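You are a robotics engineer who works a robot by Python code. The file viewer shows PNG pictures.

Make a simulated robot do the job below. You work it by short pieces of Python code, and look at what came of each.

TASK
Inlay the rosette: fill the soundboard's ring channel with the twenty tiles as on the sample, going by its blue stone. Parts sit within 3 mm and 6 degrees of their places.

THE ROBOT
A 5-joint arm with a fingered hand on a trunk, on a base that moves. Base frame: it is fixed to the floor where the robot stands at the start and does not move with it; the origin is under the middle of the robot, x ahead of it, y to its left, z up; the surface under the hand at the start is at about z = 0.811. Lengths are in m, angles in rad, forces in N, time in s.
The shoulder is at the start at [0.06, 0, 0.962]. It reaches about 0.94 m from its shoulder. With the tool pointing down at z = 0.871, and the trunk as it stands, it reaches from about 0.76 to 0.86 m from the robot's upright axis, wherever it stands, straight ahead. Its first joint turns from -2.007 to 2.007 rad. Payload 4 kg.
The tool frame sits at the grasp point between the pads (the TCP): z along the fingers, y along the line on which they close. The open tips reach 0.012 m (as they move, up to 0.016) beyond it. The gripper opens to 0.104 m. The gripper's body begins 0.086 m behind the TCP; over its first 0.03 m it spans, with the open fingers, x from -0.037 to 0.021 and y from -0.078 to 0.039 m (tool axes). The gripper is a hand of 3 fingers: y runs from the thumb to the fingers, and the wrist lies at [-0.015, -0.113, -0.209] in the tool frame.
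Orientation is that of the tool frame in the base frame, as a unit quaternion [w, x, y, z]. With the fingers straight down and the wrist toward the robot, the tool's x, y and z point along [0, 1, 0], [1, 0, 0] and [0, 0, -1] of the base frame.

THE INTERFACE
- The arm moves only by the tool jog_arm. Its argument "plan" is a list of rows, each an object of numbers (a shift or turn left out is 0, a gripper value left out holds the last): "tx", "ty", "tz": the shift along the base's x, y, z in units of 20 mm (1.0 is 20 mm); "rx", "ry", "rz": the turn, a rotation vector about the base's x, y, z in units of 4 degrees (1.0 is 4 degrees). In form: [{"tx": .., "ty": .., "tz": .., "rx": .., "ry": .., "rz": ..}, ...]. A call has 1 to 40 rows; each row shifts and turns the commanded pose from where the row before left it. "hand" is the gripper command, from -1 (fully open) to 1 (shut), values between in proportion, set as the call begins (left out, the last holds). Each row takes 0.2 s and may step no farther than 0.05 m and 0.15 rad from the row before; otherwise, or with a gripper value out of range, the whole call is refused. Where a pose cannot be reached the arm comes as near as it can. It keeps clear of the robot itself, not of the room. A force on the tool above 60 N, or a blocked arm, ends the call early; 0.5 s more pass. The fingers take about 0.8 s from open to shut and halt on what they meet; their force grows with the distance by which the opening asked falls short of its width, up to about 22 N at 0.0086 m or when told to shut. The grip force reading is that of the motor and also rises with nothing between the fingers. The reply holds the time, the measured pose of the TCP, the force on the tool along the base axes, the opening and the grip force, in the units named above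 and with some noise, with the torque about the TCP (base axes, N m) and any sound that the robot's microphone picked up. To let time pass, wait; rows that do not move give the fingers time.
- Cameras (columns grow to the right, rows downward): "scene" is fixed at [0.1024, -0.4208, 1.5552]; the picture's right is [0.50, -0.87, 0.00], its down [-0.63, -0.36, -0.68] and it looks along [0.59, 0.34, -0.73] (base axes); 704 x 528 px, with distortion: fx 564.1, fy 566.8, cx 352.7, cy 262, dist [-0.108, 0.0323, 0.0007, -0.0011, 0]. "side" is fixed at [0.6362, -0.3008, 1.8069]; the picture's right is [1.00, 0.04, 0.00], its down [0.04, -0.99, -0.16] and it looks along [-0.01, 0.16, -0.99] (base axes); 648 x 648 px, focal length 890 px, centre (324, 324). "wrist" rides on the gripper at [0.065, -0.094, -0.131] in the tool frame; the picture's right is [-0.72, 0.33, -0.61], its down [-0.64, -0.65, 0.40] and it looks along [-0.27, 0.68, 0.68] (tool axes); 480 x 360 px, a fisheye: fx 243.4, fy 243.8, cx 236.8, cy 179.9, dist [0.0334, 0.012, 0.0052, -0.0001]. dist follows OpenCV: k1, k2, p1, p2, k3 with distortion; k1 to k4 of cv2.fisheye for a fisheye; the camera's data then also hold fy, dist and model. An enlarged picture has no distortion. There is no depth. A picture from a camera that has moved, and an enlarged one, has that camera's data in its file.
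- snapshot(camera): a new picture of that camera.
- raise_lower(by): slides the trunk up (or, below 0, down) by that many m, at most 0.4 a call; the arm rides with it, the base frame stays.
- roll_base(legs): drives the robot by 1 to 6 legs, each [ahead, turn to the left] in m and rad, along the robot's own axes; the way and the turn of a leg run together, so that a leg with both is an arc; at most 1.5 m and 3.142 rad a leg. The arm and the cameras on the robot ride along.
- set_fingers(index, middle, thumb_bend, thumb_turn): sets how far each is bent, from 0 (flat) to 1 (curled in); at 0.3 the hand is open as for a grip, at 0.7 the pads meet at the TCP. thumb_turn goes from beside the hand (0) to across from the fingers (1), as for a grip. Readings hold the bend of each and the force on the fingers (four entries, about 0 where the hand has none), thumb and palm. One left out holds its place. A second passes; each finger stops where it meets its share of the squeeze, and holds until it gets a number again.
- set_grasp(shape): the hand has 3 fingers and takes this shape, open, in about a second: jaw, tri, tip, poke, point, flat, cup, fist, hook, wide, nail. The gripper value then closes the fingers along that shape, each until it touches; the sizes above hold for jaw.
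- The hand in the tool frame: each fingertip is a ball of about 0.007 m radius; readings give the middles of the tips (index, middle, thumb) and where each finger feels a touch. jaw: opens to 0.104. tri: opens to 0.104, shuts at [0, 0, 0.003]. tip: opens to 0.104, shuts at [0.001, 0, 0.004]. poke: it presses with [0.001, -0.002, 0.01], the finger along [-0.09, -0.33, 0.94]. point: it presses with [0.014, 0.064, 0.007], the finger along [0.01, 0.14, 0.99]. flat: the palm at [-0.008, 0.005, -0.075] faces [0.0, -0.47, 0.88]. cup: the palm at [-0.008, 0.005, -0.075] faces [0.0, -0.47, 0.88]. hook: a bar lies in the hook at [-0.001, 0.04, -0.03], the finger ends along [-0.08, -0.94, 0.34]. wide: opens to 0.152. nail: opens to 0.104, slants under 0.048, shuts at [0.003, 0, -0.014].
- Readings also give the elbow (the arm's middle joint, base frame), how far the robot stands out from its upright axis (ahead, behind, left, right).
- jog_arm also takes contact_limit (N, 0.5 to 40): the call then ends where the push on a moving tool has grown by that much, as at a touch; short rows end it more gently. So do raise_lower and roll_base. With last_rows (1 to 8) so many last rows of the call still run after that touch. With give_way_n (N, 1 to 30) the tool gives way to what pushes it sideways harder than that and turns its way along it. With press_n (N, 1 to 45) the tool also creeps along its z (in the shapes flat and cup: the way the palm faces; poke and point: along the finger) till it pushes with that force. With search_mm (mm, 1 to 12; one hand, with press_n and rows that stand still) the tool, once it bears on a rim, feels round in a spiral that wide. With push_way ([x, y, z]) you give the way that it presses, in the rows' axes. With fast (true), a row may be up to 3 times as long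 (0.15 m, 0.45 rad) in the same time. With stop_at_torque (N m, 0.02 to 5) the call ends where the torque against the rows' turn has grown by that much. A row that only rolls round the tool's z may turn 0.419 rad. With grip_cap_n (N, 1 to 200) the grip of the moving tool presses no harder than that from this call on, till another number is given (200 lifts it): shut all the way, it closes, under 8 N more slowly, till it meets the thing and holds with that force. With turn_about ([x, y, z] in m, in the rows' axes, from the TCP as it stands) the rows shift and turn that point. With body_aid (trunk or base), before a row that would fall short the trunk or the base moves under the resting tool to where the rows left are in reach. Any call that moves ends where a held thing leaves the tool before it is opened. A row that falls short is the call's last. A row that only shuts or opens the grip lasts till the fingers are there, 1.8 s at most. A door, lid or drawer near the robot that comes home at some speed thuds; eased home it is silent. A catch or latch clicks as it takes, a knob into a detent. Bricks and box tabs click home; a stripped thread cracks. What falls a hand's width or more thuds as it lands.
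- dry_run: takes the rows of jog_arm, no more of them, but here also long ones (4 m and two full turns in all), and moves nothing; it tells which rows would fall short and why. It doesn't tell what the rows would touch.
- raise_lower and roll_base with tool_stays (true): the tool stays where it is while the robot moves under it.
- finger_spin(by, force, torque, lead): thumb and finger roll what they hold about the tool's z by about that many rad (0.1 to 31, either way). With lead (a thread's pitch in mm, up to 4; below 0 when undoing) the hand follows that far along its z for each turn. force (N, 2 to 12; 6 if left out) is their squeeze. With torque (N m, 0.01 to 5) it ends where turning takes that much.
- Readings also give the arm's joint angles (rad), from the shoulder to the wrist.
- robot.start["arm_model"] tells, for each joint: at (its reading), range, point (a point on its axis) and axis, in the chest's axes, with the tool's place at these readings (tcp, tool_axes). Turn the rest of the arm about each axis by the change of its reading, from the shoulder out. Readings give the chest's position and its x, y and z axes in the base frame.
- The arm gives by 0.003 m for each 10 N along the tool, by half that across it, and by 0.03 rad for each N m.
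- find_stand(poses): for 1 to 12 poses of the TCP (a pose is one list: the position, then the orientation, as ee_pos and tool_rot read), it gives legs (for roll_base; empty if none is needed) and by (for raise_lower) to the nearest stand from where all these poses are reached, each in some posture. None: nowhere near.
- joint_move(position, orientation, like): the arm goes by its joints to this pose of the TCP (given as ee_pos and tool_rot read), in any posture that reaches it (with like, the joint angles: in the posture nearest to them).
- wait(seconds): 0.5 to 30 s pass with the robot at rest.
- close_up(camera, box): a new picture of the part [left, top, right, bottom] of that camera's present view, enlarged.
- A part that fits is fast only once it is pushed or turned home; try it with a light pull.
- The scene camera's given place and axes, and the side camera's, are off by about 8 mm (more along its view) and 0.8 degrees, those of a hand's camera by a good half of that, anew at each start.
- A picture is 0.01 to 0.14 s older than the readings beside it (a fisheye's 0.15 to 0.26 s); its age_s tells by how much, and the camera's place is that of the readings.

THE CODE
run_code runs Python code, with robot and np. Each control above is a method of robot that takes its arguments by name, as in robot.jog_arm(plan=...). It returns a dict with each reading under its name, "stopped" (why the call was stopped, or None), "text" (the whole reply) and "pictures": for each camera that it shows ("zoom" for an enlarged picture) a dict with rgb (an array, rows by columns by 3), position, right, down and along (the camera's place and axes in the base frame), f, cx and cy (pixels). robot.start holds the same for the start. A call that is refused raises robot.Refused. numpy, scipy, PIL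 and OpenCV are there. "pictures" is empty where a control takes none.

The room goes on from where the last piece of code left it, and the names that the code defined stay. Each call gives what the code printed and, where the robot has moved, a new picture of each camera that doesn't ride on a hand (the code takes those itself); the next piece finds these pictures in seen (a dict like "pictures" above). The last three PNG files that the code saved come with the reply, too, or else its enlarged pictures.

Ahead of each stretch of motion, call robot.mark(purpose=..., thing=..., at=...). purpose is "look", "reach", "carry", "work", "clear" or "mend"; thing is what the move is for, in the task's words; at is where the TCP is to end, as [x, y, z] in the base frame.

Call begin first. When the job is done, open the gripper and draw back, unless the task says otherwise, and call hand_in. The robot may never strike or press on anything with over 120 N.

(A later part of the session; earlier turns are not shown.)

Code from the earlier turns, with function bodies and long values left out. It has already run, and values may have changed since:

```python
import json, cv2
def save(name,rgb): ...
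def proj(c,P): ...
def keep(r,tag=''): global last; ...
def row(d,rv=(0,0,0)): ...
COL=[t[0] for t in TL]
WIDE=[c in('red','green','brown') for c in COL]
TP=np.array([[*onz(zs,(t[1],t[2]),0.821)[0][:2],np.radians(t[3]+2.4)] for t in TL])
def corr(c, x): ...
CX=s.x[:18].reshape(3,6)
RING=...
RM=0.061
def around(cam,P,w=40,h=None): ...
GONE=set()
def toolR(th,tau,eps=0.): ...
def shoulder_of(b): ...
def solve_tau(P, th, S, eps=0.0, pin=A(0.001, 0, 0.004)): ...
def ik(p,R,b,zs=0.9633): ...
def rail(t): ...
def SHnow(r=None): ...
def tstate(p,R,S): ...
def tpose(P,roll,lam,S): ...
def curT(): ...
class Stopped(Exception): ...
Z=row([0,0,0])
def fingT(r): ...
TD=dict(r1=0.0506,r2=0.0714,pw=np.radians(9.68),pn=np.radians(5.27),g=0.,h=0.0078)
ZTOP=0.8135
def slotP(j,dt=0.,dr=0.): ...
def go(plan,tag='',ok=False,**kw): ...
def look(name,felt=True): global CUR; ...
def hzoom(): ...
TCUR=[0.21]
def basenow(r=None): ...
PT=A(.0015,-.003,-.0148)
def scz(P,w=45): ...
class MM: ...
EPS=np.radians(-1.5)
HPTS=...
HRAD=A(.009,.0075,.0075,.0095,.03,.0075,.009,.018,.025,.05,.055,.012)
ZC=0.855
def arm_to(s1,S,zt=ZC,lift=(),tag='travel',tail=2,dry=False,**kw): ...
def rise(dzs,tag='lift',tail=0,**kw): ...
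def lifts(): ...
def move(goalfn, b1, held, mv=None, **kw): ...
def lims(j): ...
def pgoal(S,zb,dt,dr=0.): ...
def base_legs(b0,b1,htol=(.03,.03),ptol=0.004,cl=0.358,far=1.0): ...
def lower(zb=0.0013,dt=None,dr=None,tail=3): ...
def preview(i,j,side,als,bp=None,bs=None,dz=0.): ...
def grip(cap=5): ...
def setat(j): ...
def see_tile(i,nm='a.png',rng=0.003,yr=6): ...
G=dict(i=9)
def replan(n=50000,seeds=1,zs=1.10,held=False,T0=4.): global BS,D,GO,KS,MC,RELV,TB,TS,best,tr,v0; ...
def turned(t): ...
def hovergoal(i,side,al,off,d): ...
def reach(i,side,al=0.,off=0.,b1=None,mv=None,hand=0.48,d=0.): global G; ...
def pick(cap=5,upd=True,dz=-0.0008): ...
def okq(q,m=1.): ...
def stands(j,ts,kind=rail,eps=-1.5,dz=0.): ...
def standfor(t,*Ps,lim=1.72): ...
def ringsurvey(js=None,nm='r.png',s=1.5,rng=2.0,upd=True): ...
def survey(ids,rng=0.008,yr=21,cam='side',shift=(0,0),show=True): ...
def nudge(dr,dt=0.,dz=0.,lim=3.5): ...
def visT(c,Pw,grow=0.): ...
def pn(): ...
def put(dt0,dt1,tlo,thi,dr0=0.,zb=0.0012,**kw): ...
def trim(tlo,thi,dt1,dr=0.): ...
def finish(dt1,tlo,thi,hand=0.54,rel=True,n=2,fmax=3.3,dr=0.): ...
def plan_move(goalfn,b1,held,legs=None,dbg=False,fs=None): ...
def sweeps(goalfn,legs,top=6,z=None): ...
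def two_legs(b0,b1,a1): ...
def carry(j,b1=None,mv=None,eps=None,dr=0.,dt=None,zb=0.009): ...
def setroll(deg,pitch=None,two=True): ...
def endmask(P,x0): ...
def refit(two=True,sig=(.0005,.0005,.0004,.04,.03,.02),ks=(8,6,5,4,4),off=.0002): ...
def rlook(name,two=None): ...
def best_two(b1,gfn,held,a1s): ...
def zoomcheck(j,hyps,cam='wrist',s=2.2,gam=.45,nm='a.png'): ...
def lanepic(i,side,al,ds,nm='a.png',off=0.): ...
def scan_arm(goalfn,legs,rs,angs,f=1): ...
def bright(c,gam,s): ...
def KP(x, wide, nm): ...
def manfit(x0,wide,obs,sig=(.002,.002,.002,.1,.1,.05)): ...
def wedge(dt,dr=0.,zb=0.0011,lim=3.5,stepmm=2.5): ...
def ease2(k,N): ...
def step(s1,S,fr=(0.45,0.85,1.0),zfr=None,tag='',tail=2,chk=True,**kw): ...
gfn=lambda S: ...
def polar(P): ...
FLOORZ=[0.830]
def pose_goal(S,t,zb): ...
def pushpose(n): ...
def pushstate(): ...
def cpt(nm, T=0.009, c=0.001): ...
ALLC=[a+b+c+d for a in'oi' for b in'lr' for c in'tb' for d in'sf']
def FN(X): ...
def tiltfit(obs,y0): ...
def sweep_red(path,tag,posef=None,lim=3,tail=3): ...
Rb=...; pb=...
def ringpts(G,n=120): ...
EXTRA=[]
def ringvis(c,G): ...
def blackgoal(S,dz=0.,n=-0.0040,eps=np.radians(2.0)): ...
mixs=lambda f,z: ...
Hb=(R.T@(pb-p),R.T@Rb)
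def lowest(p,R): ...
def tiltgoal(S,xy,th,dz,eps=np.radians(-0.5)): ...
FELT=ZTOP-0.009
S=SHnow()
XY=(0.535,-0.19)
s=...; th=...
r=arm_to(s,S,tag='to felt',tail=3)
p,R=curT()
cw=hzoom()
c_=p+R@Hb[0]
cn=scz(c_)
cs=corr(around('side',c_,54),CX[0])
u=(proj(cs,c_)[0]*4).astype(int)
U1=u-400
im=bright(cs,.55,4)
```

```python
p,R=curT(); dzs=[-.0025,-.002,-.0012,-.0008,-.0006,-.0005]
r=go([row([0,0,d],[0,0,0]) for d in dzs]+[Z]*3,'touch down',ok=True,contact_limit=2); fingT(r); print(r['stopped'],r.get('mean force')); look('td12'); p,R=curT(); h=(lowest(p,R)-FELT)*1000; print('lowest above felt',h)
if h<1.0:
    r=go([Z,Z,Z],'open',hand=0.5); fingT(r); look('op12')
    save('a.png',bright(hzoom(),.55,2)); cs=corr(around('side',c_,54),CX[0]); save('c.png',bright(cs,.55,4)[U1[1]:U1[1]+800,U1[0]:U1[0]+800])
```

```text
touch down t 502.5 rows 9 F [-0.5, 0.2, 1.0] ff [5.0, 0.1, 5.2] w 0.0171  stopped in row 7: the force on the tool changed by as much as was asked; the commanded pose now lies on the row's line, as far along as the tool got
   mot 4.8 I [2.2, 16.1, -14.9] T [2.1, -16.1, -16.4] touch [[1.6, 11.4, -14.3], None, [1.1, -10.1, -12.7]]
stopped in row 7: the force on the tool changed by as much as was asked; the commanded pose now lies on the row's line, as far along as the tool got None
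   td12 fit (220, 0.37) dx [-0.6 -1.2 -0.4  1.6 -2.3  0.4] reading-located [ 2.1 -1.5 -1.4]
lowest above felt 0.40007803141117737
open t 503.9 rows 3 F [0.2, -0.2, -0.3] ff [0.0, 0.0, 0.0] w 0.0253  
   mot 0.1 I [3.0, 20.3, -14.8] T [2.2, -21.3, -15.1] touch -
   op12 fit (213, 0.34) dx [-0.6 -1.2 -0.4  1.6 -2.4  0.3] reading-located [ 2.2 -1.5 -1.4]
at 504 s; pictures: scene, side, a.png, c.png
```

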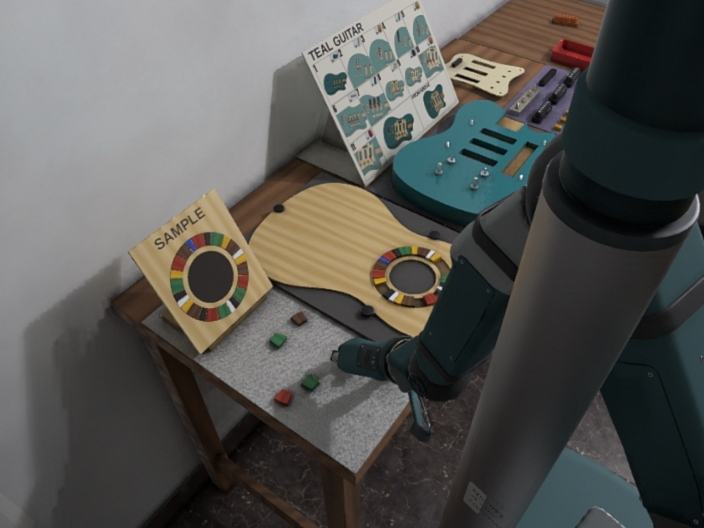

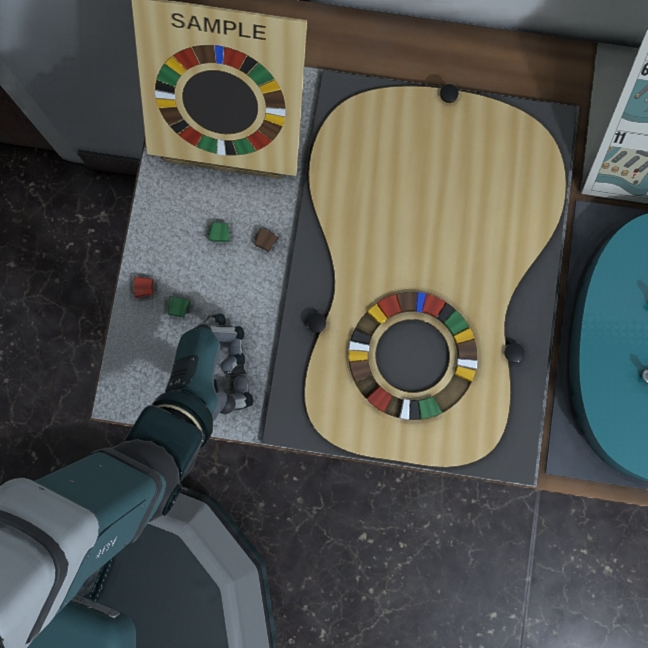

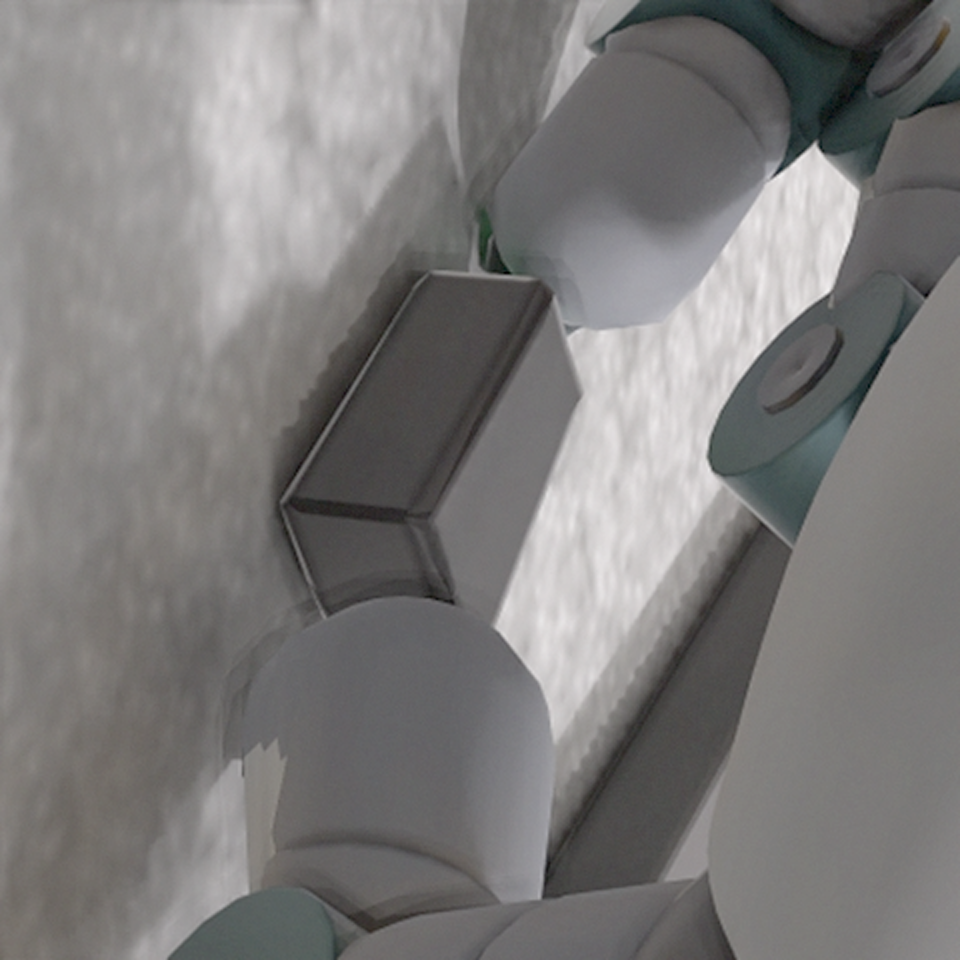

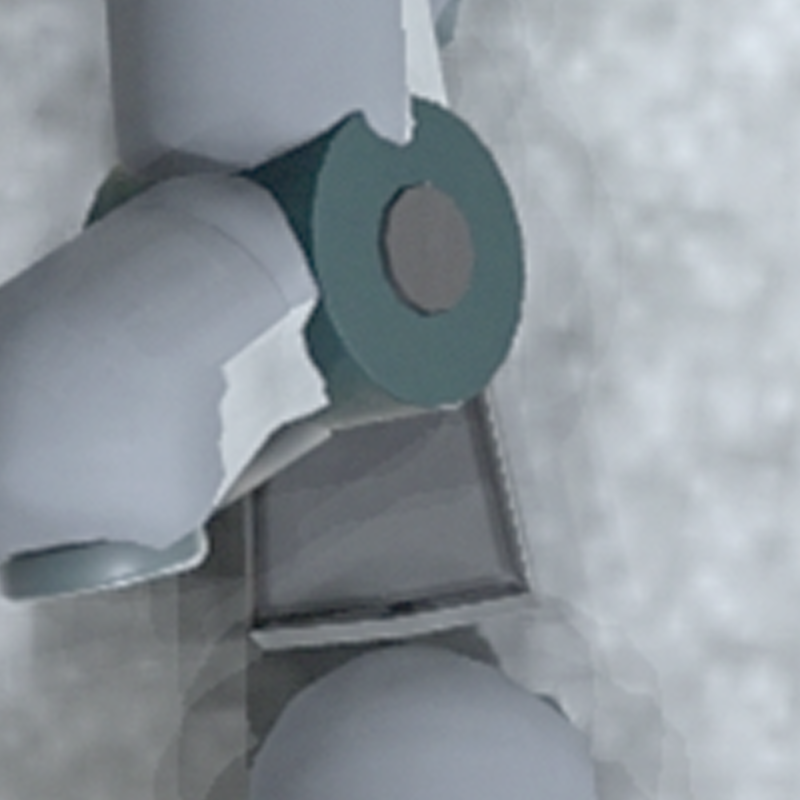

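```python
import inspect, time
a=robot.snapshot(camera='side')['pictures']['side']; b=robot.snapshot(camera='scene')['pictures']['scene']
save('a.png',a['rgb']); save('b.png',b['rgb']); save('c.png',hzoom()['rgb'])
print(last.keys()); print(curT()); print(basenow(), TCUR)
```

```text
dict_keys(['stopped', 'text', 'clock', 'ee_pos', 'tool_rot', 'wrist_force', 'mean force', 'wrist_torque', 'grip_width', 'finger_force', 'shape', 'bend', 'finger forces', 'fingertips', 'joint angles', 'elbow', "joints allow a turn about the tool's z of", 'trunk travel left (down, up)', 'robot x, y, heading', 'stands out', 'chest position', 'chest axes', 'stops so far', 'pictures'])
(array([ 0.5421, -0.1845,  0.8023]), array([[-0.8059, -0.2237,  0.5482],
       [-0.1872,  0.9747,  0.1225],
       [-0.5617, -0.0039, -0.8273]]))
[ 0.2753 -0.6052 -0.3104] [-0.06]
at 504 s; pictures: a.png, b.png, c.png
```

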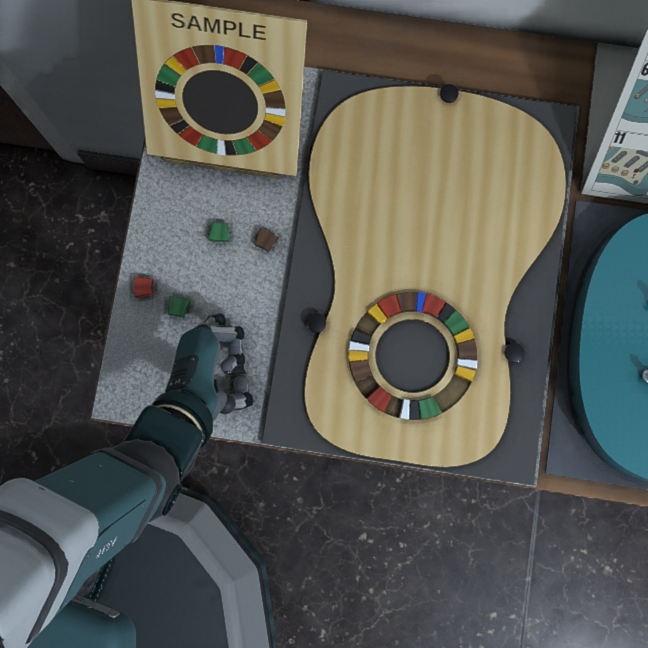

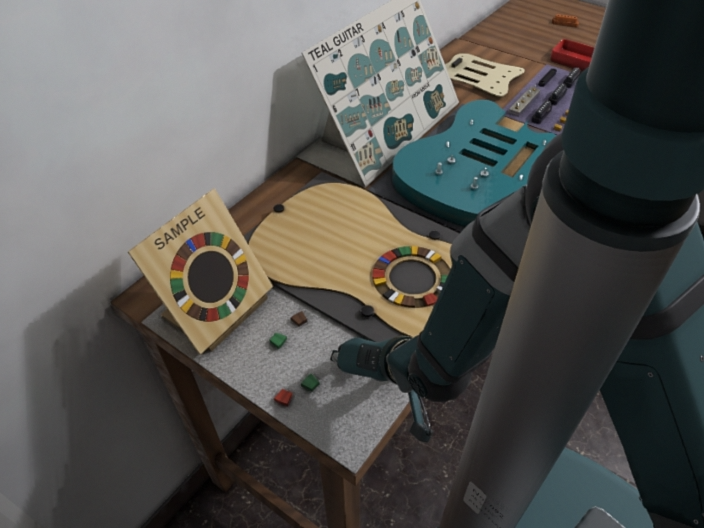

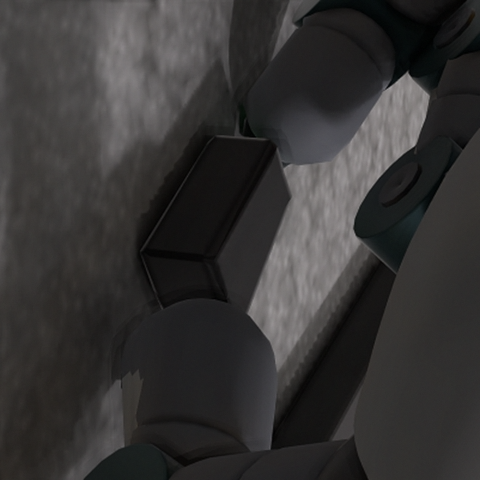

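```python
GONE.discard(19); TP[19]=[0.533,-0.19,-1.41]
see_tile(19,nm='a.png',rng=0.005,yr=15)
print(TP[19])
print(COL, WIDE)
print([ (t,np.round(rail(t),3).tolist()) for t in (-0.75,-0.4,-0.2,-0.06,0.1,0.2,0.35,0.66,0.85)])
print([ (t,np.round(turned(t),3).tolist()) for t in (0.66,0.85)])
c=around('side',np.r_[RING[:2],0.82],80) if False else None
print(RING,RM,TD,ZTOP,ZC,FELT)
```

```text
tile 19 moved [-0.03  0.7 ] 1.6 [51] [53]
[ 0.533 -0.19  -1.41 ]
['red', 'red', 'red', 'red', 'green', 'green', 'green', 'green', 'brown', 'brown', 'brown', 'brown', 'yellow', 'yellow', 'yellow', 'yellow', 'black', 'black', 'black', 'black'] [True, True, True, True, True, True, True, True, True, True, True, True, False, False, False, False, False, False, False, False]
[(-0.75, [0.026, -0.043, -1.672]), (-0.4, [0.031, -0.388, -1.197]), (-0.2, [0.151, -0.546, -0.649]), (-0.06, [0.275, -0.607, -0.266]), (0.1, [0.434, -0.628, -0.101]), (0.2, [0.533, -0.639, -0.101]), (0.35, [0.683, -0.654, -0.101]), (0.66, [0.991, -0.685, -0.101]), (0.85, [1.18, -0.704, -0.101])]
[(0.66, [0.991, -0.685, 0.492]), (0.85, [1.18, -0.704, 0.597])]
{'x': np.float64(0.72807391677645), 'y': np.float64(-0.1697852847603387), 'z': np.float64(0.8179295428398662), 'ro': np.float64(0.07195530372802746), 'ri': np.float64(0.05000912149878907), 'rh': np.float64(0.04193044335923249), 'a': np.float64(1.465256258290839), 'hs': np.float64(0.00510021463359817), 'ps': np.float64(0.06603028307563445)} 0.061 {'r1': 0.0506, 'r2': 0.0714, 'pw': np.float64(0.1689478715930511), 'pn': np.float64(0.09197885158010116), 'g': 0.0, 'h': 0.0078} 0.8135 0.855 0.8045
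at 504 s; pictures: a.png
```

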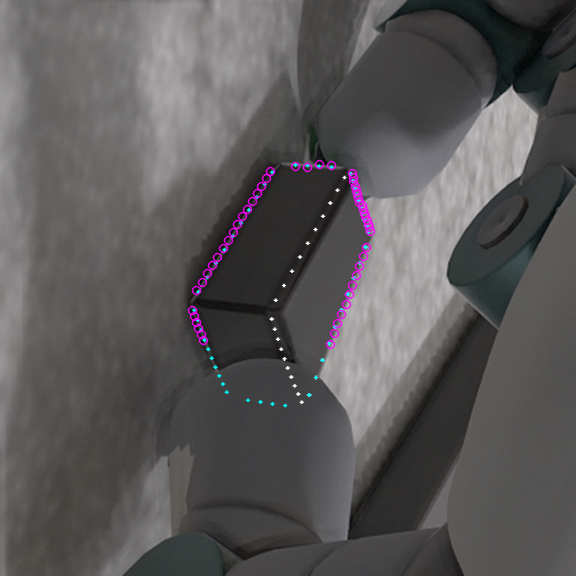

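```python
TP[19]=[0.533,-0.1893,-1.41+np.radians(1.6)]
t0=time.time()
r=replan(n=20000,seeds=2)
print(time.time()-t0)
```

```text
[61.9, 61.9, 61.9]
cost 61.9 moves 5 dist 3.90
 tile  8 brown  slot  6 s0 al -10 off  0.0 sw   0  t -0.06C tau    9   -> t -0.75  tau   21  
 tile  1 red    slot  7 s1 al   0 off  0.0 sw   0  t -0.75  tau   -6   -> t  0.66T tau   -7  
 tile  5 green  slot 10 s1 al   5 off  0.0 sw   0  t  0.18  tau    1   -> t  0.18  tau   -2  
 tile 19 black  slot 12 s1 al  -5 off  0.0 sw   0  t  0.18  tau   -2   -> t -0.15  tau    6  
 tile  6 green  slot 16 s0 al  -5 off  0.0 sw   0  t -0.15  tau   -9   -> t  0.84T tau  -10  
10.008105516433716
at 504 s; pictures: none, as the robot has not moved
```

```python
print(np.degrees(EPS),PT,EPS)
for t in (0.84,0.87):
    print('turned',t); preview(6,16,0,[-5,0,5,10],basenow(),turned(t))
for t in (0.15,0.2,0.28,0.35):
    print('black pick',t); preview(19,12,1,[-5,0,5],rail(t),rail(-0.12))
print([ (j,np.round(np.array(lims(j))*1000,1)) for j in (6,7,10,12,16)])
```

```text
-1.5000000000000002 [ 0.0015 -0.003  -0.0148] -0.026179938779914945
turned 0.84
al -5 tau  -1.4 ok [-1.6, 0.63, 2.12, -0.29, -0.04, 0.4] tau  -7.6 ok [-1.76, 1.14, 0.99, 0.33, -0.21, 0.65] {}
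al 0 tau  -5.1 ok [-1.61, 0.63, 2.12, -0.29, -0.14, 0.4] tau -11.5 ok [-1.76, 1.14, 1.0, 0.31, -0.31, 0.64] {}
al 5 tau  -8.9 ok [-1.61, 0.63, 2.13, -0.3, -0.24, 0.4] tau -15.7 ok [-1.77, 1.13, 1.02, 0.27, -0.42, 0.64] {}
al 10 tau -12.8 ok [-1.62, 0.63, 2.13, -0.32, -0.35, 0.4] tau -20.3 ok [-1.77, 1.12, 1.06, 0.22, -0.53, 0.64] {}
turned 0.87
al -5 tau  -1.4 ok [-1.6, 0.63, 2.12, -0.29, -0.04, 0.4] tau  -6.5 ok [-1.78, 1.25, 0.78, 0.44, -0.18, 0.67] {}
al 0 tau  -5.1 ok [-1.61, 0.63, 2.12, -0.29, -0.14, 0.4] tau -10.4 ok [-1.79, 1.24, 0.79, 0.42, -0.28, 0.67] {}
al 5 tau  -8.9 ok [-1.61, 0.63, 2.13, -0.3, -0.24, 0.4] tau -14.6 ok [-1.79, 1.23, 0.82, 0.38, -0.39, 0.67] {}
al 10 tau -12.8 ok [-1.62, 0.63, 2.13, -0.32, -0.35, 0.4] tau -19.0 ok [-1.79, 1.21, 0.86, 0.33, -0.5, 0.66] {}
black pick 0.15
al -5 tau  -5.1 ok [-1.67, 0.54, 2.34, -0.41, -0.14, 0.34] tau  10.5 ok [-1.18, 0.69, 1.95, -0.19, 0.29, 0.45] {}
al 0 tau  -8.8 ok [-1.67, 0.54, 2.34, -0.43, -0.24, 0.34] tau   6.5 ok [-1.18, 0.69, 1.93, -0.16, 0.19, 0.46] {}
al 5 tau -12.6 ok [-1.68, 0.55, 2.35, -0.45, -0.34, 0.34] tau   2.7 ok [-1.19, 0.69, 1.92, -0.14, 0.08, 0.46] {}
black pick 0.2
al -5 tau  -0.5 ok [-1.77, 0.56, 2.31, -0.4, -0.01, 0.35] tau  10.5 ok [-1.18, 0.69, 1.95, -0.19, 0.29, 0.45] {}
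al 0 tau  -4.2 ok [-1.78, 0.56, 2.31, -0.4, -0.11, 0.35] tau   6.5 ok [-1.18, 0.69, 1.93, -0.16, 0.19, 0.46] {}
al 5 tau  -7.9 ok [-1.78, 0.56, 2.31, -0.41, -0.22, 0.35] tau   2.7 ok [-1.19, 0.69, 1.92, -0.14, 0.08, 0.46] {}
black pick 0.28
al -5 tau   6.4 NO [-1.92, 0.59, 2.24, -0.37, 0.19, 0.37] tau  10.5 ok [-1.18, 0.69, 1.95, -0.19, 0.29, 0.45] {}
al 0 tau   2.7 NO [-1.93, 0.59, 2.23, -0.35, 0.08, 0.37] tau   6.5 ok [-1.18, 0.69, 1.93, -0.16, 0.19, 0.46] {}
al 5 tau  -1.0 NO [-1.93, 0.59, 2.23, -0.35, -0.02, 0.37] tau   2.7 ok [-1.19, 0.69, 1.92, -0.14, 0.08, 0.46] {}
black pick 0.35
al -5 tau  12.3 NO [-2.04, 0.64, 2.16, -0.36, 0.34, 0.39] tau  10.5 ok [-1.18, 0.69, 1.95, -0.19, 0.29, 0.45] {}
al 0 tau   8.3 NO [-2.05, 0.64, 2.14, -0.32, 0.24, 0.4] tau   6.5 ok [-1.18, 0.69, 1.93, -0.16, 0.19, 0.46] {}
al 5 tau   4.5 NO [-2.05, 0.63, 2.13, -0.3, 0.13, 0.4] tau   2.7 ok [-1.19, 0.69, 1.92, -0.14, 0.08, 0.46] {}
Traceback (most recent call last):
  File "code363", line 6, in <module>
    print([ (j,np.round(np.array(lims(j))*1000,1)) for j in (6,7,10,12,16)])
                        ~~~~~~~~~~~~~~~~~^~~~~
TypeError: unsupported operand type(s) for *: 'NoneType' and 'int'
at 504 s; pictures: none, as the robot has not moved
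```

```python
def tauof(P,th,b,zs=None):
    S=shoulder_of(b,zs) if zs is not None else shoulder_of(b)
    return S
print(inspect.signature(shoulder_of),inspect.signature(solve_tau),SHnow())
for t in (-0.4,-0.3,-0.25,-0.2,-0.15,-0.1,-0.06,0,0.1,0.2):
    print('t',t,end=' '); preview(19,12,1,[0],rail(t),rail(t))
print()
for t in (-0.2,-0.15,-0.1,-0.06,0,0.1,0.15,0.2,0.3):
    print('t',t,end=' '); preview(5,10,1,[0],standfor(t,np.r_[TP[5][:2],0.81]),standfor(t,slotP(10) if len(slotP(10))==3 else np.r_[slotP(10),0.82]))
print()
for t in (-0.3,-0.2,-0.15,-0.1,-0.06,0,0.1,0.15,0.2,0.3):
    print('t',t,end=' '); preview(6,16,0,[0],standfor(t,np.r_[TP[6][:2],0.81]),turned(0.86))
```

```text
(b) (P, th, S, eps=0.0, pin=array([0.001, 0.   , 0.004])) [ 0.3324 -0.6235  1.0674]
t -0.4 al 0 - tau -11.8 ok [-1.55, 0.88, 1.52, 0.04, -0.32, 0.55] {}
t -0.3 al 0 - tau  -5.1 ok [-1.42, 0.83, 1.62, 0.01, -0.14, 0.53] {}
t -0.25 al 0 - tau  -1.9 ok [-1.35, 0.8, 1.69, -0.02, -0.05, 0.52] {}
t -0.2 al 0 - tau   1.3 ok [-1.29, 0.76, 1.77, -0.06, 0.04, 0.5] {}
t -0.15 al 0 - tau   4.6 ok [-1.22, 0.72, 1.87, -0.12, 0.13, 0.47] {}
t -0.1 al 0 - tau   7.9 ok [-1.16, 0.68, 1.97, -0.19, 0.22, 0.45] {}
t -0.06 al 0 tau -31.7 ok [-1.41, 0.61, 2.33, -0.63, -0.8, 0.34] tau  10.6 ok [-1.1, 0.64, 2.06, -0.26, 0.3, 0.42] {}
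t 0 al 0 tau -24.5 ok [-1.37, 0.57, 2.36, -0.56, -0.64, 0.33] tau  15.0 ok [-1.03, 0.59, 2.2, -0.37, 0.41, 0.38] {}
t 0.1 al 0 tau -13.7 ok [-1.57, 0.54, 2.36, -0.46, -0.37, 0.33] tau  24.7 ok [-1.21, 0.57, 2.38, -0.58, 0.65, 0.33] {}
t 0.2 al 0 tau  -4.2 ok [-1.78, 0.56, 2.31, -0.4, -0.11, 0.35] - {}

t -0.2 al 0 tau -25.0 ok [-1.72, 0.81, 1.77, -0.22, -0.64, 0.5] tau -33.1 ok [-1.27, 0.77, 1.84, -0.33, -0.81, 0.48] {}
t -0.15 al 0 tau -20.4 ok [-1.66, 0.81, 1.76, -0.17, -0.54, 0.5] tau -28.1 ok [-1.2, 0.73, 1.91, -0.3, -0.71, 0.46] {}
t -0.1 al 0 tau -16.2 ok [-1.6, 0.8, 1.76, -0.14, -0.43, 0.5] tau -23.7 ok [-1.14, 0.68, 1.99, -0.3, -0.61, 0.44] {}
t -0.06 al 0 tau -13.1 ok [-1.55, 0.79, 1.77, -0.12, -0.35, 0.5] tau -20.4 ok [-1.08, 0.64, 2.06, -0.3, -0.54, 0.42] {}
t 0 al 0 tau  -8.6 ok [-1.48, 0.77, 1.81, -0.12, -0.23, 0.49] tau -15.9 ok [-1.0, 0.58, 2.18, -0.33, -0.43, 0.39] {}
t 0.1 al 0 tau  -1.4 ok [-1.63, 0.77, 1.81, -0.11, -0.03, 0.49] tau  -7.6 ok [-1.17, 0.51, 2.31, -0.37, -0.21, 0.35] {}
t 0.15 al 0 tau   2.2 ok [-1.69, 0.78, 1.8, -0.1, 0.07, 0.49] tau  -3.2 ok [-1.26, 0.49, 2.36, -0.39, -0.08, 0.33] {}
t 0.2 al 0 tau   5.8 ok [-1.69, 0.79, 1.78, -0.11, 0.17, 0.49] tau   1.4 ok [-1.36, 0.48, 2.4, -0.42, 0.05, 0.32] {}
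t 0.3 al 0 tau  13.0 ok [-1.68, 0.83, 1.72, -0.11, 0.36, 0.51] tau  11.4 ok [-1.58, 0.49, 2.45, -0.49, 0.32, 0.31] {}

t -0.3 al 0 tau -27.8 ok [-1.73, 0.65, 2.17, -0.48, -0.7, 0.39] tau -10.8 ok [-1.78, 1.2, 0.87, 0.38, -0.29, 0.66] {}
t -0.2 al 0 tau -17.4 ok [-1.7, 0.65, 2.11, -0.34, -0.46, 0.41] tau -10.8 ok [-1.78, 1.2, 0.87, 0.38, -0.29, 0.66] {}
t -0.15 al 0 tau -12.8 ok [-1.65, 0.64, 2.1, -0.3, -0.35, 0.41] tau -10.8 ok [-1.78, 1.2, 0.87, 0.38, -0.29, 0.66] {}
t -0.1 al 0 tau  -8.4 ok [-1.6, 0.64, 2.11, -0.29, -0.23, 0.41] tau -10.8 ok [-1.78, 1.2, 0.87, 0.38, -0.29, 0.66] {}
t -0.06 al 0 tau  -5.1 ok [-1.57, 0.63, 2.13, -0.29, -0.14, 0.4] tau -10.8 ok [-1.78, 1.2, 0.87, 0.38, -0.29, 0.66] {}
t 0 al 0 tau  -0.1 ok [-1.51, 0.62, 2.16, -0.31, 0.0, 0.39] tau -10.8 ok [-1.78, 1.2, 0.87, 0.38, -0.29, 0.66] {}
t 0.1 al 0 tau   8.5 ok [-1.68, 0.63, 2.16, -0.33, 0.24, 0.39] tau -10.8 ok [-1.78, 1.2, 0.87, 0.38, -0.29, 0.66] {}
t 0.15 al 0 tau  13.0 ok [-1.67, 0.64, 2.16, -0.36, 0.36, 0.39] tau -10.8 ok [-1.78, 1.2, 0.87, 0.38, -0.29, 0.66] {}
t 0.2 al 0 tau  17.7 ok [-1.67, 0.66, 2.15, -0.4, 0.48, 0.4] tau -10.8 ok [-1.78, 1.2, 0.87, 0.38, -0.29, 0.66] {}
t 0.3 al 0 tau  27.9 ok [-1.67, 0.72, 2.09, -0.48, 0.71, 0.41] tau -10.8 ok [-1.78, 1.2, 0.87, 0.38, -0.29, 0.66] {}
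at 504 s; pictures: none, as the robot has not moved
```

```python
P19=np.r_[TP[19][:2],ZTOP]
for t in (0.28,0.3,0.32):
    b=standfor(t,P19); print(t,np.round(b,3),end=' '); preview(19,12,1,[0],b,rail(-0.13))
b1=standfor(0.31,P19)
gfn=hovergoal(19,1,0,0,0)
mv=plan_move(gfn,b1,False,dbg=True)
print({k:(np.round(v,3) if isinstance(v,(np.ndarray,float)) else v) for k,v in mv.items()} if isinstance(mv,dict) else mv)
```

```text
0.28 [ 0.613 -0.647  0.152] al 0 tau   3.0 ok [-1.68, 0.57, 2.28, -0.38, 0.09, 0.36] tau   5.9 ok [-1.2, 0.7, 1.91, -0.15, 0.17, 0.46] {}
0.3 [ 0.633 -0.649  0.191] al 0 tau   4.7 ok [-1.68, 0.58, 2.27, -0.38, 0.14, 0.36] tau   5.9 ok [-1.2, 0.7, 1.91, -0.15, 0.17, 0.46] {}
0.32 [ 0.653 -0.651  0.23 ] al 0 tau   6.4 ok [-1.68, 0.59, 2.25, -0.38, 0.18, 0.37] tau   5.9 ok [-1.2, 0.7, 1.91, -0.15, 0.17, 0.46] {}
0.22 [ 0.4  -0.15  0.86] -0.15 0.155 0.016 0.154 0.161
legs [[0.225, 0.208], [0.144, 0.283]] end [ 0.639 -0.646  0.181] arm before 0.14 after 0.00 gap 0.155 over bench 0.016 from [ 0.4  -0.15] to [ 0.53 -0.19] roll [ 0.84 -0.15 -0.15] rows 9 3 ik [-1.7   0.53  2.28 -0.34  0.15  0.36  0.  ]
(array([[0.2251, 0.2078],
       [0.1442, 0.2833]]), (array([ 0.3972, -0.1529,  0.855 ]), np.float64(-0.15379883317816878), np.float64(0.6772686022800107)))
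at 504 s; pictures: none, as the robot has not moved
```

```python
print(lifts(), tstate(*curT(),SHnow()))
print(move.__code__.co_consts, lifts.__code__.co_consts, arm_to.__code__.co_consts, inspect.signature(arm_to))
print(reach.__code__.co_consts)
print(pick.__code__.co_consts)
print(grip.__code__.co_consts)
```

```text
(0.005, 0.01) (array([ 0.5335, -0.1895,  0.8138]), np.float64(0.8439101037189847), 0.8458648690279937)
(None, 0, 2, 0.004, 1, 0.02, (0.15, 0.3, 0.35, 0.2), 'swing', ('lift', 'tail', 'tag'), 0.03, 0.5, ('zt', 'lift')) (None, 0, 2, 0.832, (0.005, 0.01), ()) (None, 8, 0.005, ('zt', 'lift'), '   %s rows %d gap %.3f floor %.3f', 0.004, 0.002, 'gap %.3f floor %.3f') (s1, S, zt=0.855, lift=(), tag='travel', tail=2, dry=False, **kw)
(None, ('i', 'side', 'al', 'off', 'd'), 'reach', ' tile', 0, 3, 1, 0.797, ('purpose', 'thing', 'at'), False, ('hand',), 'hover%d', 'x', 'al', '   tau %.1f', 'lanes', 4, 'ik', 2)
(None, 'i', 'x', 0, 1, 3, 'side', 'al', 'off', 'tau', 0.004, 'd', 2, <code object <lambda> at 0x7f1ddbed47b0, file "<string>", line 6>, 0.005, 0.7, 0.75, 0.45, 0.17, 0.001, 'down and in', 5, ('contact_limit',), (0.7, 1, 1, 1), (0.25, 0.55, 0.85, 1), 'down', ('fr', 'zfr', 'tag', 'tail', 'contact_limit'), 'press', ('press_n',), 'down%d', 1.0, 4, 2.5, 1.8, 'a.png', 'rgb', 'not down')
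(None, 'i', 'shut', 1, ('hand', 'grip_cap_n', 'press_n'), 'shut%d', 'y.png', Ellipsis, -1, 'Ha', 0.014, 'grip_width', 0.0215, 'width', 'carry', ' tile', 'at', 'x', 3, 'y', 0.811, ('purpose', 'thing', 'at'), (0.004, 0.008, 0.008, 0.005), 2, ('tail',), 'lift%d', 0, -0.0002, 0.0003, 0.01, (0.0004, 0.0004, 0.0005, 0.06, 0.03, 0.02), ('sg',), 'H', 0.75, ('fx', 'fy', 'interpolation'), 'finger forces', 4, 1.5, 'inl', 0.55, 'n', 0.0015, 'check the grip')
at 504 s; pictures: none, as the robot has not moved
```

```python
try:
    reach(19,1,al=0,b1=b1,mv=mv,hand=0.48); TCUR[0]=0.31
except Stopped as e: print('STOP',e)
print(basenow())
```

```text
swing rows 11 gap 0.154 floor 0.022
swing t 506.6 rows 11 F [1.2, -0.7, 0.5] ff [0.1, 0.0, 0.0] w 0.027  
drive 3.0 s [ 0.6409 -0.6489  0.1793] off [ 2.2 -3.2 -0.1] ff [0.0, 0.0] 
   travel rows 3 gap 0.161 floor 9.000
travel t 510.6 rows 5 F [0.1, -0.2, 0.3] ff [0.0, 0.0, 0.0] w 0.027  
   hover19 fit (173, 0.33) dx [-1.6 -0.4 -0.3  0.4 -2.6  0.6] reading-located [ 3.4 -1.4 -1.1]
   tile 19 moved [0.09 0.13] 0.1 [42] [44]
   pin err along 1.07 across 0.52 z 17.35 [ 0.13 -0.26]
   tau 5.4 lanes {} ik [-1.7   0.59  2.25 -0.38  0.16  0.37  0.  ]
[ 0.641  -0.6488  0.1786]
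at 511 s; pictures: scene, side, a.png
```

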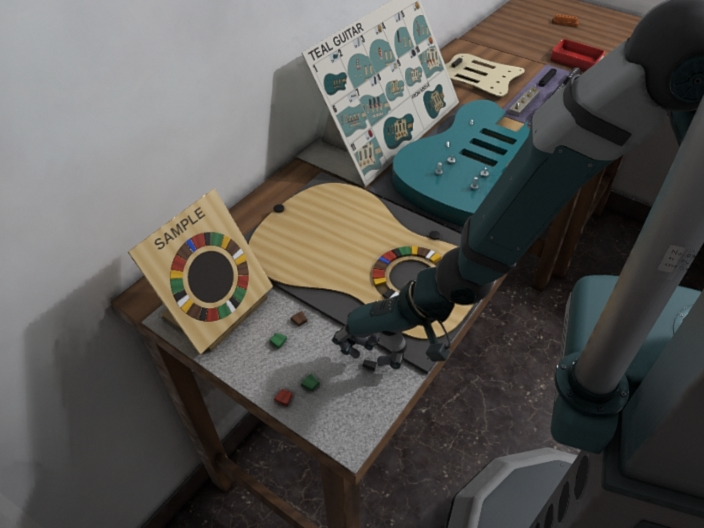

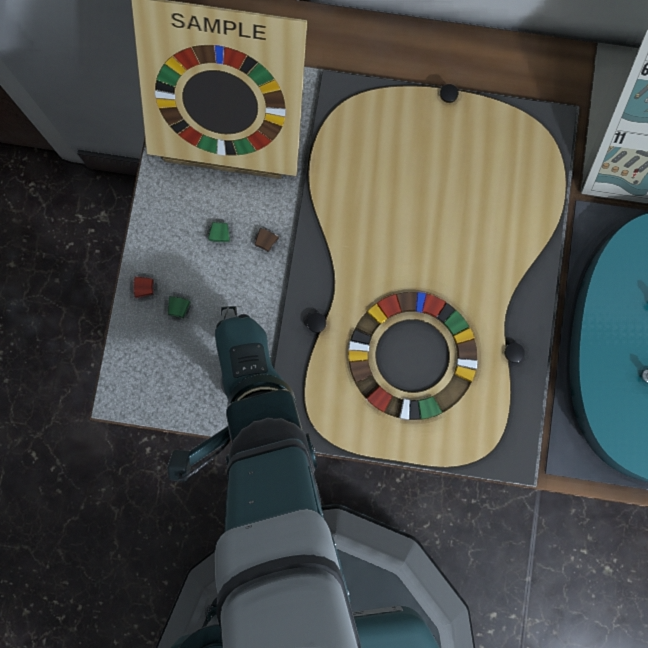

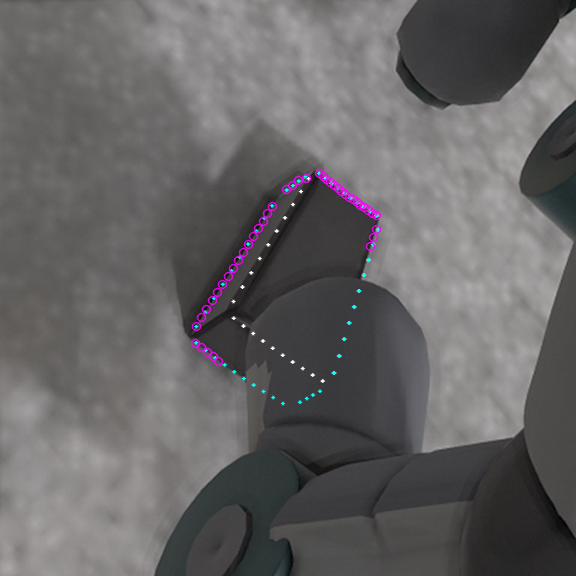

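```python
try:
    setat(12); pick()
except Stopped as e: print('STOP',e)
print(last['grip_width'],last['finger forces'])
```

```text
step [  0.81  -0.82 -17.78] [-0.01  0.25]
down t 511.8 rows 4 F [-0.4, -0.4, -0.1] ff [0.0, 0.0, 0.1] w 0.027  
press t 512.5 rows 3 F [0.1, -0.5, 5.5] ff [0.0, 0.0, 5.1] w 0.0275  
   mot 0.2 I [2.9, 21.4, -14.5] T [1.5, -20.9, -15.7] touch [None, None, [-2.1, -23.9, -8.1]]
   down19 fit (140, 0.37) dx [ 0.1 -1.7  1.3 -0.5 -3.6 -0.1] reading-located [ 2.2 -2.1 -2.1]
   pin err along 0.39 across -0.81 z -1.31 [-0.31  0.22]
shut t 514.0 rows 3 F [0.1, -1.4, 3.3] ff [6.1, 0.0, 8.9] w 0.0169  
   mot 4.8 I [2.9, 14.6, -14.0] T [2.4, -16.7, -15.0] touch [[1.4, 9.7, -11.5], None, [1.0, -12.7, -11.9]]
   shut19 fit (138, 0.36) dx [-0.3 -1.8  1.4 -0.6 -3.5  0. ] reading-located [ 2.1 -1.9 -1.7]
   on felt ([2.83, -2.19, -16.38], [8.8, 2.7, -179.7]) [32] [32]
lift t 515.3 rows 6 F [0.3, -0.2, -0.8] ff [5.5, 0.0, 5.5] w 0.0164  
   mot 5.3 I [2.9, 14.6, -14.0] T [2.4, -16.7, -15.0] touch [[2.2, 9.9, -11.8], None, [1.5, -10.7, -13.6]]
   lift19 fit (182, 0.34) dx [-1.7  0.6  0.5  0.3 -3.7  0.9] reading-located [ 1.8 -1.8 -1.3]
   held ([2.87, -2.1, -16.28], [8.3, 3.8, -178.9]) [33] [33]
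0.0164 [5.5, 0.0, 0.1, 0.0, 5.5, 0.0]
at 515 s; pictures: scene, side, y.png
```

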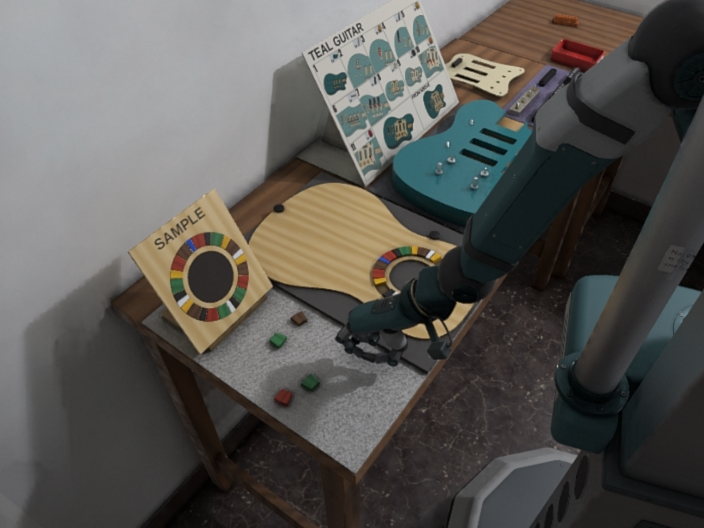

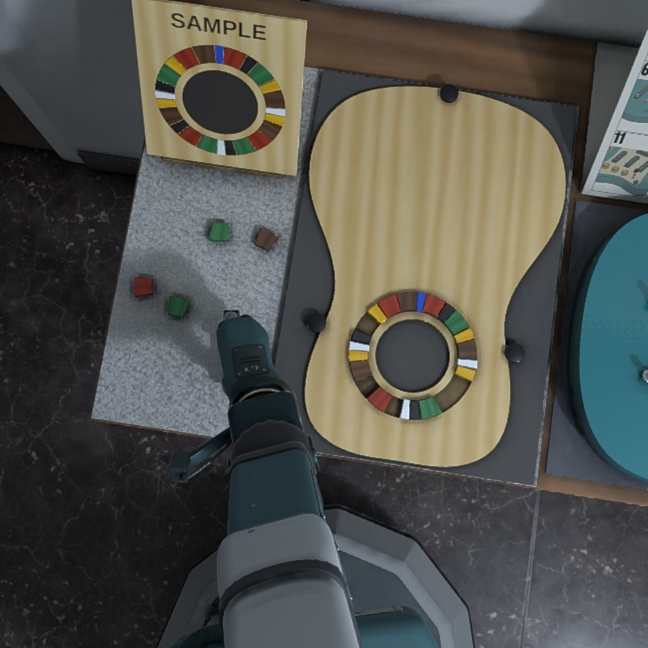

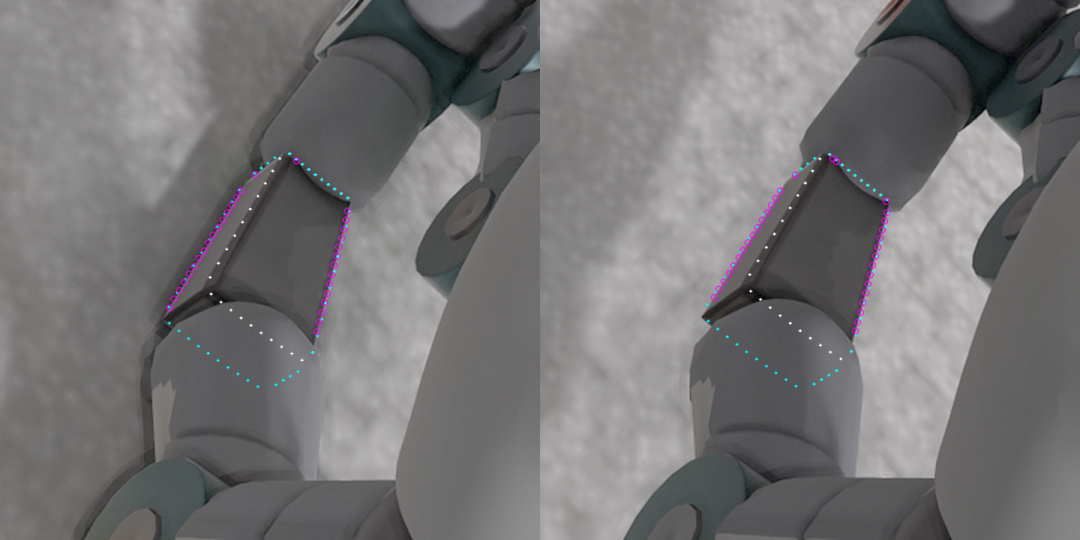

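```python
G['j']=12; G['eps']=np.radians(-1.5); G['two']=True
stands(12,[-0.18,-0.15,-0.13,-0.11,-0.08])
for t in (-0.15,-0.13,-0.11): preview(6,16,0,[0,-5],standfor(t,np.r_[TP[6][:2],0.81]),turned(0.86))
print(lims(12))
```

```text
t -0.18 tau 1.8 roll 3.3 ok [-1.26  0.75  1.81 -0.09  0.06  0.49]
t -0.15 tau 3.8 roll 1.3 ok [-1.22  0.72  1.87 -0.12  0.11  0.47]
t -0.13 tau 5.1 roll 0.0 ok [-1.19  0.7   1.91 -0.15  0.15  0.46]
t -0.11 tau 6.5 roll -1.3 ok [-1.17  0.69  1.95 -0.18  0.19  0.45]
t -0.08 tau 8.5 roll -3.4 ok [-1.13  0.66  2.02 -0.22  0.24  0.43]
al 0 tau -12.8 ok [-1.65, 0.64, 2.1, -0.3, -0.35, 0.41] tau -10.8 ok [-1.78, 1.2, 0.87, 0.38, -0.29, 0.66] {}
al -5 tau  -8.9 ok [-1.64, 0.64, 2.09, -0.28, -0.24, 0.41] tau  -6.8 ok [-1.77, 1.21, 0.85, 0.4, -0.19, 0.66] {}
al 0 tau -11.0 ok [-1.63, 0.64, 2.1, -0.3, -0.3, 0.41] tau -10.8 ok [-1.78, 1.2, 0.87, 0.38, -0.29, 0.66] {}
al -5 tau  -7.2 ok [-1.62, 0.64, 2.1, -0.28, -0.19, 0.41] tau  -6.8 ok [-1.77, 1.21, 0.85, 0.4, -0.19, 0.66] {}
al 0 tau  -9.3 ok [-1.61, 0.64, 2.11, -0.29, -0.25, 0.41] tau -10.8 ok [-1.78, 1.2, 0.87, 0.38, -0.29, 0.66] {}
al -5 tau  -5.5 ok [-1.61, 0.64, 2.1, -0.28, -0.15, 0.41] tau  -6.8 ok [-1.77, 1.21, 0.85, 0.4, -0.19, 0.66] {}
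(-0.00102, 0.0061200000000000004, -0.00175, 0.00175)
at 515 s; pictures: none, as the robot has not moved
```

```python
b1=standfor(-0.13,np.r_[TP[6][:2],0.81]); print(b1)
gfn=lambda S:pgoal(S,0.009,0.001,0.0)
lg=base_legs(basenow(),b1,far=0.42); print(lg)
mv=plan_move(gfn,None,True,legs=lg,dbg=True)
print(mv)
```

```text
[ 0.2101 -0.5827 -0.4574]
[[-0.439  -0.6466]]
0.38 [ 0.78 -0.07  0.86] -0.14 0.073 0.082 0.073 0.149
legs [[-0.439, -0.647]] end [ 0.214 -0.587 -0.468] arm before 0.28 after 0.00 gap 0.073 over bench 0.082 from [ 0.78 -0.06] to [ 0.68 -0.2 ] roll [-0.16 -0.14 -0.14] rows 10 3 ik [-1.21  0.69  1.91 -0.13  0.14  0.46  0.  ]
(array([[-0.439 , -0.6466]]), (array([ 0.7827, -0.0657,  0.855 ]), np.float64(-0.13884939585544853), np.float64(0.6762837495440066)))
at 515 s; pictures: none, as the robot has not moved
```

```python
try:
    carry(12,b1,mv,eps=-1.5,dt=0.001,dr=0.0); TCUR[0]=-0.13
except Stopped as e: print('STOP',e)
print(basenow(),last['finger forces'])
```

```text
swing rows 10 gap 0.073 floor 0.018
swing t 517.7 rows 10 F [0.7, 0.1, 0.5] ff [5.3, 0.0, 5.3] w 0.0164  
drive 3.1 s [ 0.2213 -0.5881 -0.4728] off [ 7.2 -1.4 -0.3] ff [5.0, 5.0] 
   travel rows 3 gap 0.144 floor 9.000
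travel t 521.9 rows 5 F [-0.3, -0.8, 0.0] ff [4.9, 0.1, 4.9] w 0.0164  
   mot 5.1 I [2.9, 14.6, -14.0] T [2.4, -16.7, -15.0] touch [[1.9, 10.6, -12.8], None, [1.9, -10.5, -13.3]]
   hover12 fit (144, 0.2) dx [-1.1  0.5  0.7  0.  -1.8  0.3] reading-located [-0.4 -1.3 -0.2]
   held ([2.95, -1.92, -16.22], [8.7, 3.5, -179.2]) {'inl': 31, 'n': [31, 0], 'off': [[0.0, 0.0]], 'bias': [-1.9, 0.0], 'sd': [0.3, 0.15, 0.27, 0.4, 0.83, 0.93]}
    {'rad': -0.89, 'tan': 1.94, 'yaw': -0.9, 'roll': -0.1, 'pitch': -0.7, 'z': [8.8, 8.5, 8.5, 8.8]}
   spots [2.52 2.52 7.08] ik [-1.23  0.7   1.93 -0.16  0.18  0.46  0.  ]
[ 0.2213 -0.5881 -0.4732] [4.9, 0.1, 0.0, 0.1, 4.9, 0.0]
at 522 s; pictures: scene, side, x.png
```

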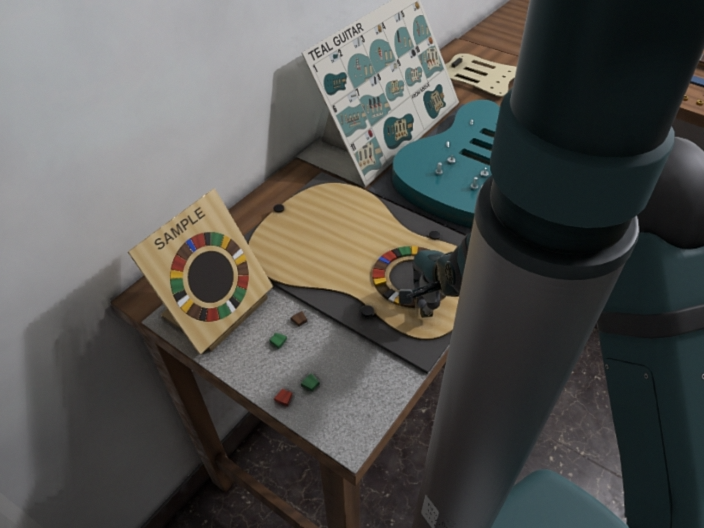

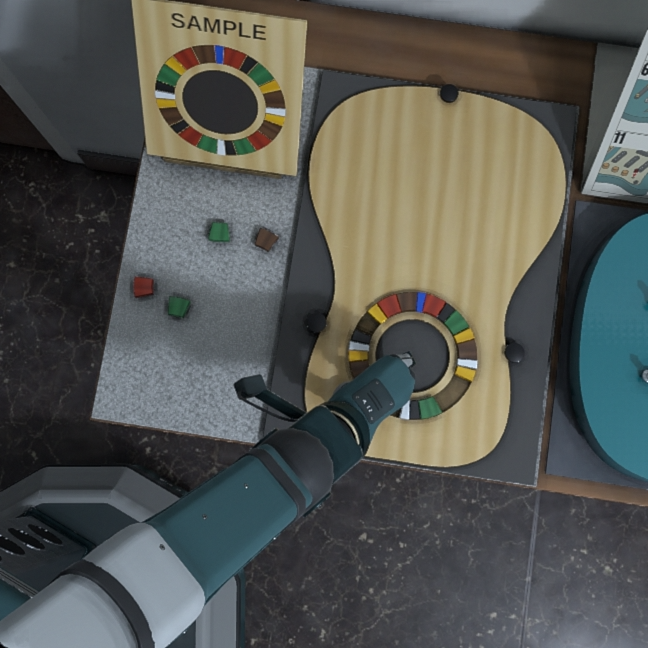

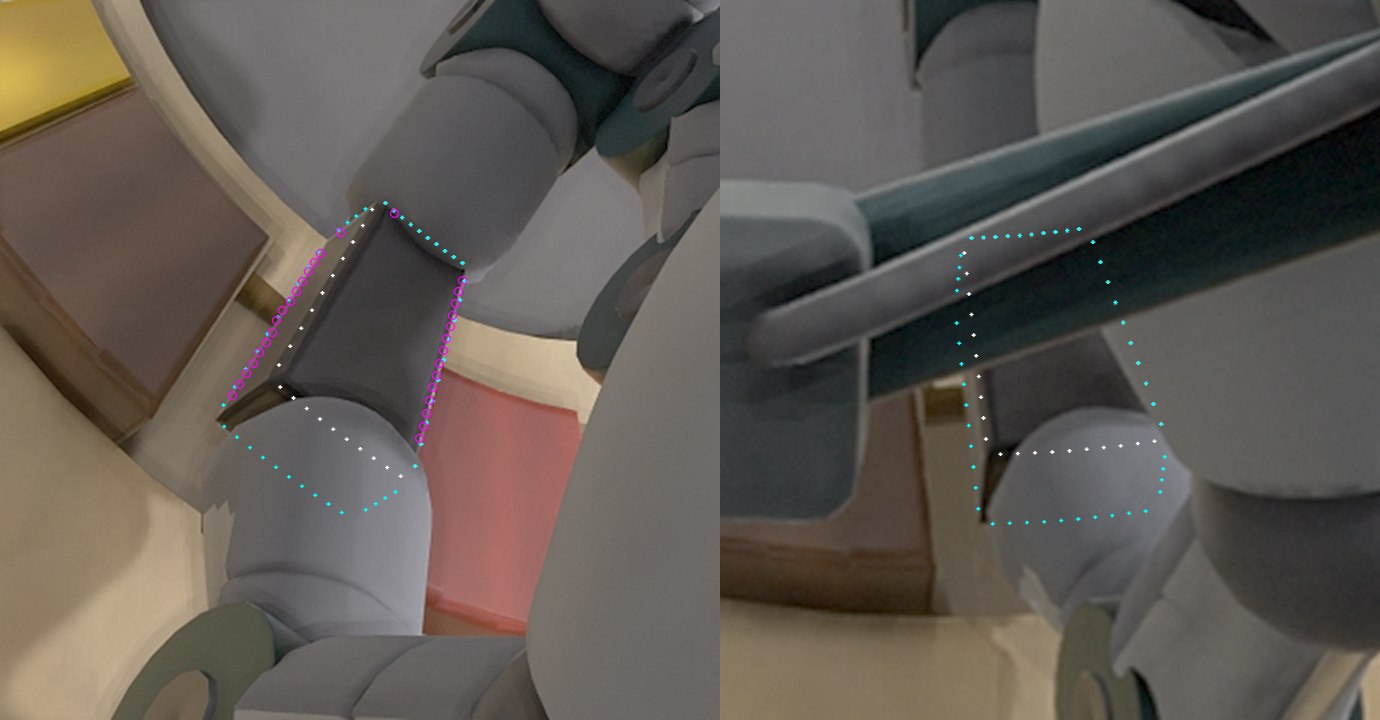

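```python
try:
    lower(zb=0.0012,dt=0.0015,dr=0.0)
except Stopped as e: print('STOP',e)
print(last['finger forces'],last.get('mean force'))
```

```text
step [-1.   -0.13 -7.27] [ 0.61 -0.09]
lower t 523.3 rows 6 F [-0.3, 0.9, 0.3] ff [5.6, 0.0, 5.6] w 0.0167  
   mot 5.1 I [2.9, 14.6, -14.0] T [2.4, -16.7, -15.0] touch [[2.2, 9.9, -11.5], None, [2.2, -11.9, -13.3]]
   low12 fit (117, 0.19) dx [-0.6 -0.5  0.9  0.2 -0.7 -0.4] reading-located [ 0.  -1.5 -0.8]
   held ([2.98, -1.82, -16.22], [9.1, 5.4, -178.9]) {'inl': 32, 'n': [32, 0], 'off': [[0.0, 0.0]], 'bias': [-0.5, 0.0], 'sd': [0.29, 0.15, 0.27, 0.39, 0.83, 0.92]}
    {'rad': 0.38, 'tan': 1.18, 'yaw': 0.2, 'roll': 0.7, 'pitch': -2.1, 'z': [2.0, 1.2, 1.1, 1.9]}
[5.6, 0.0, 0.0, 0.1, 5.6, 0.1] [0.04, 0.1, -0.17]
at 523 s; pictures: scene, side, x.png
```

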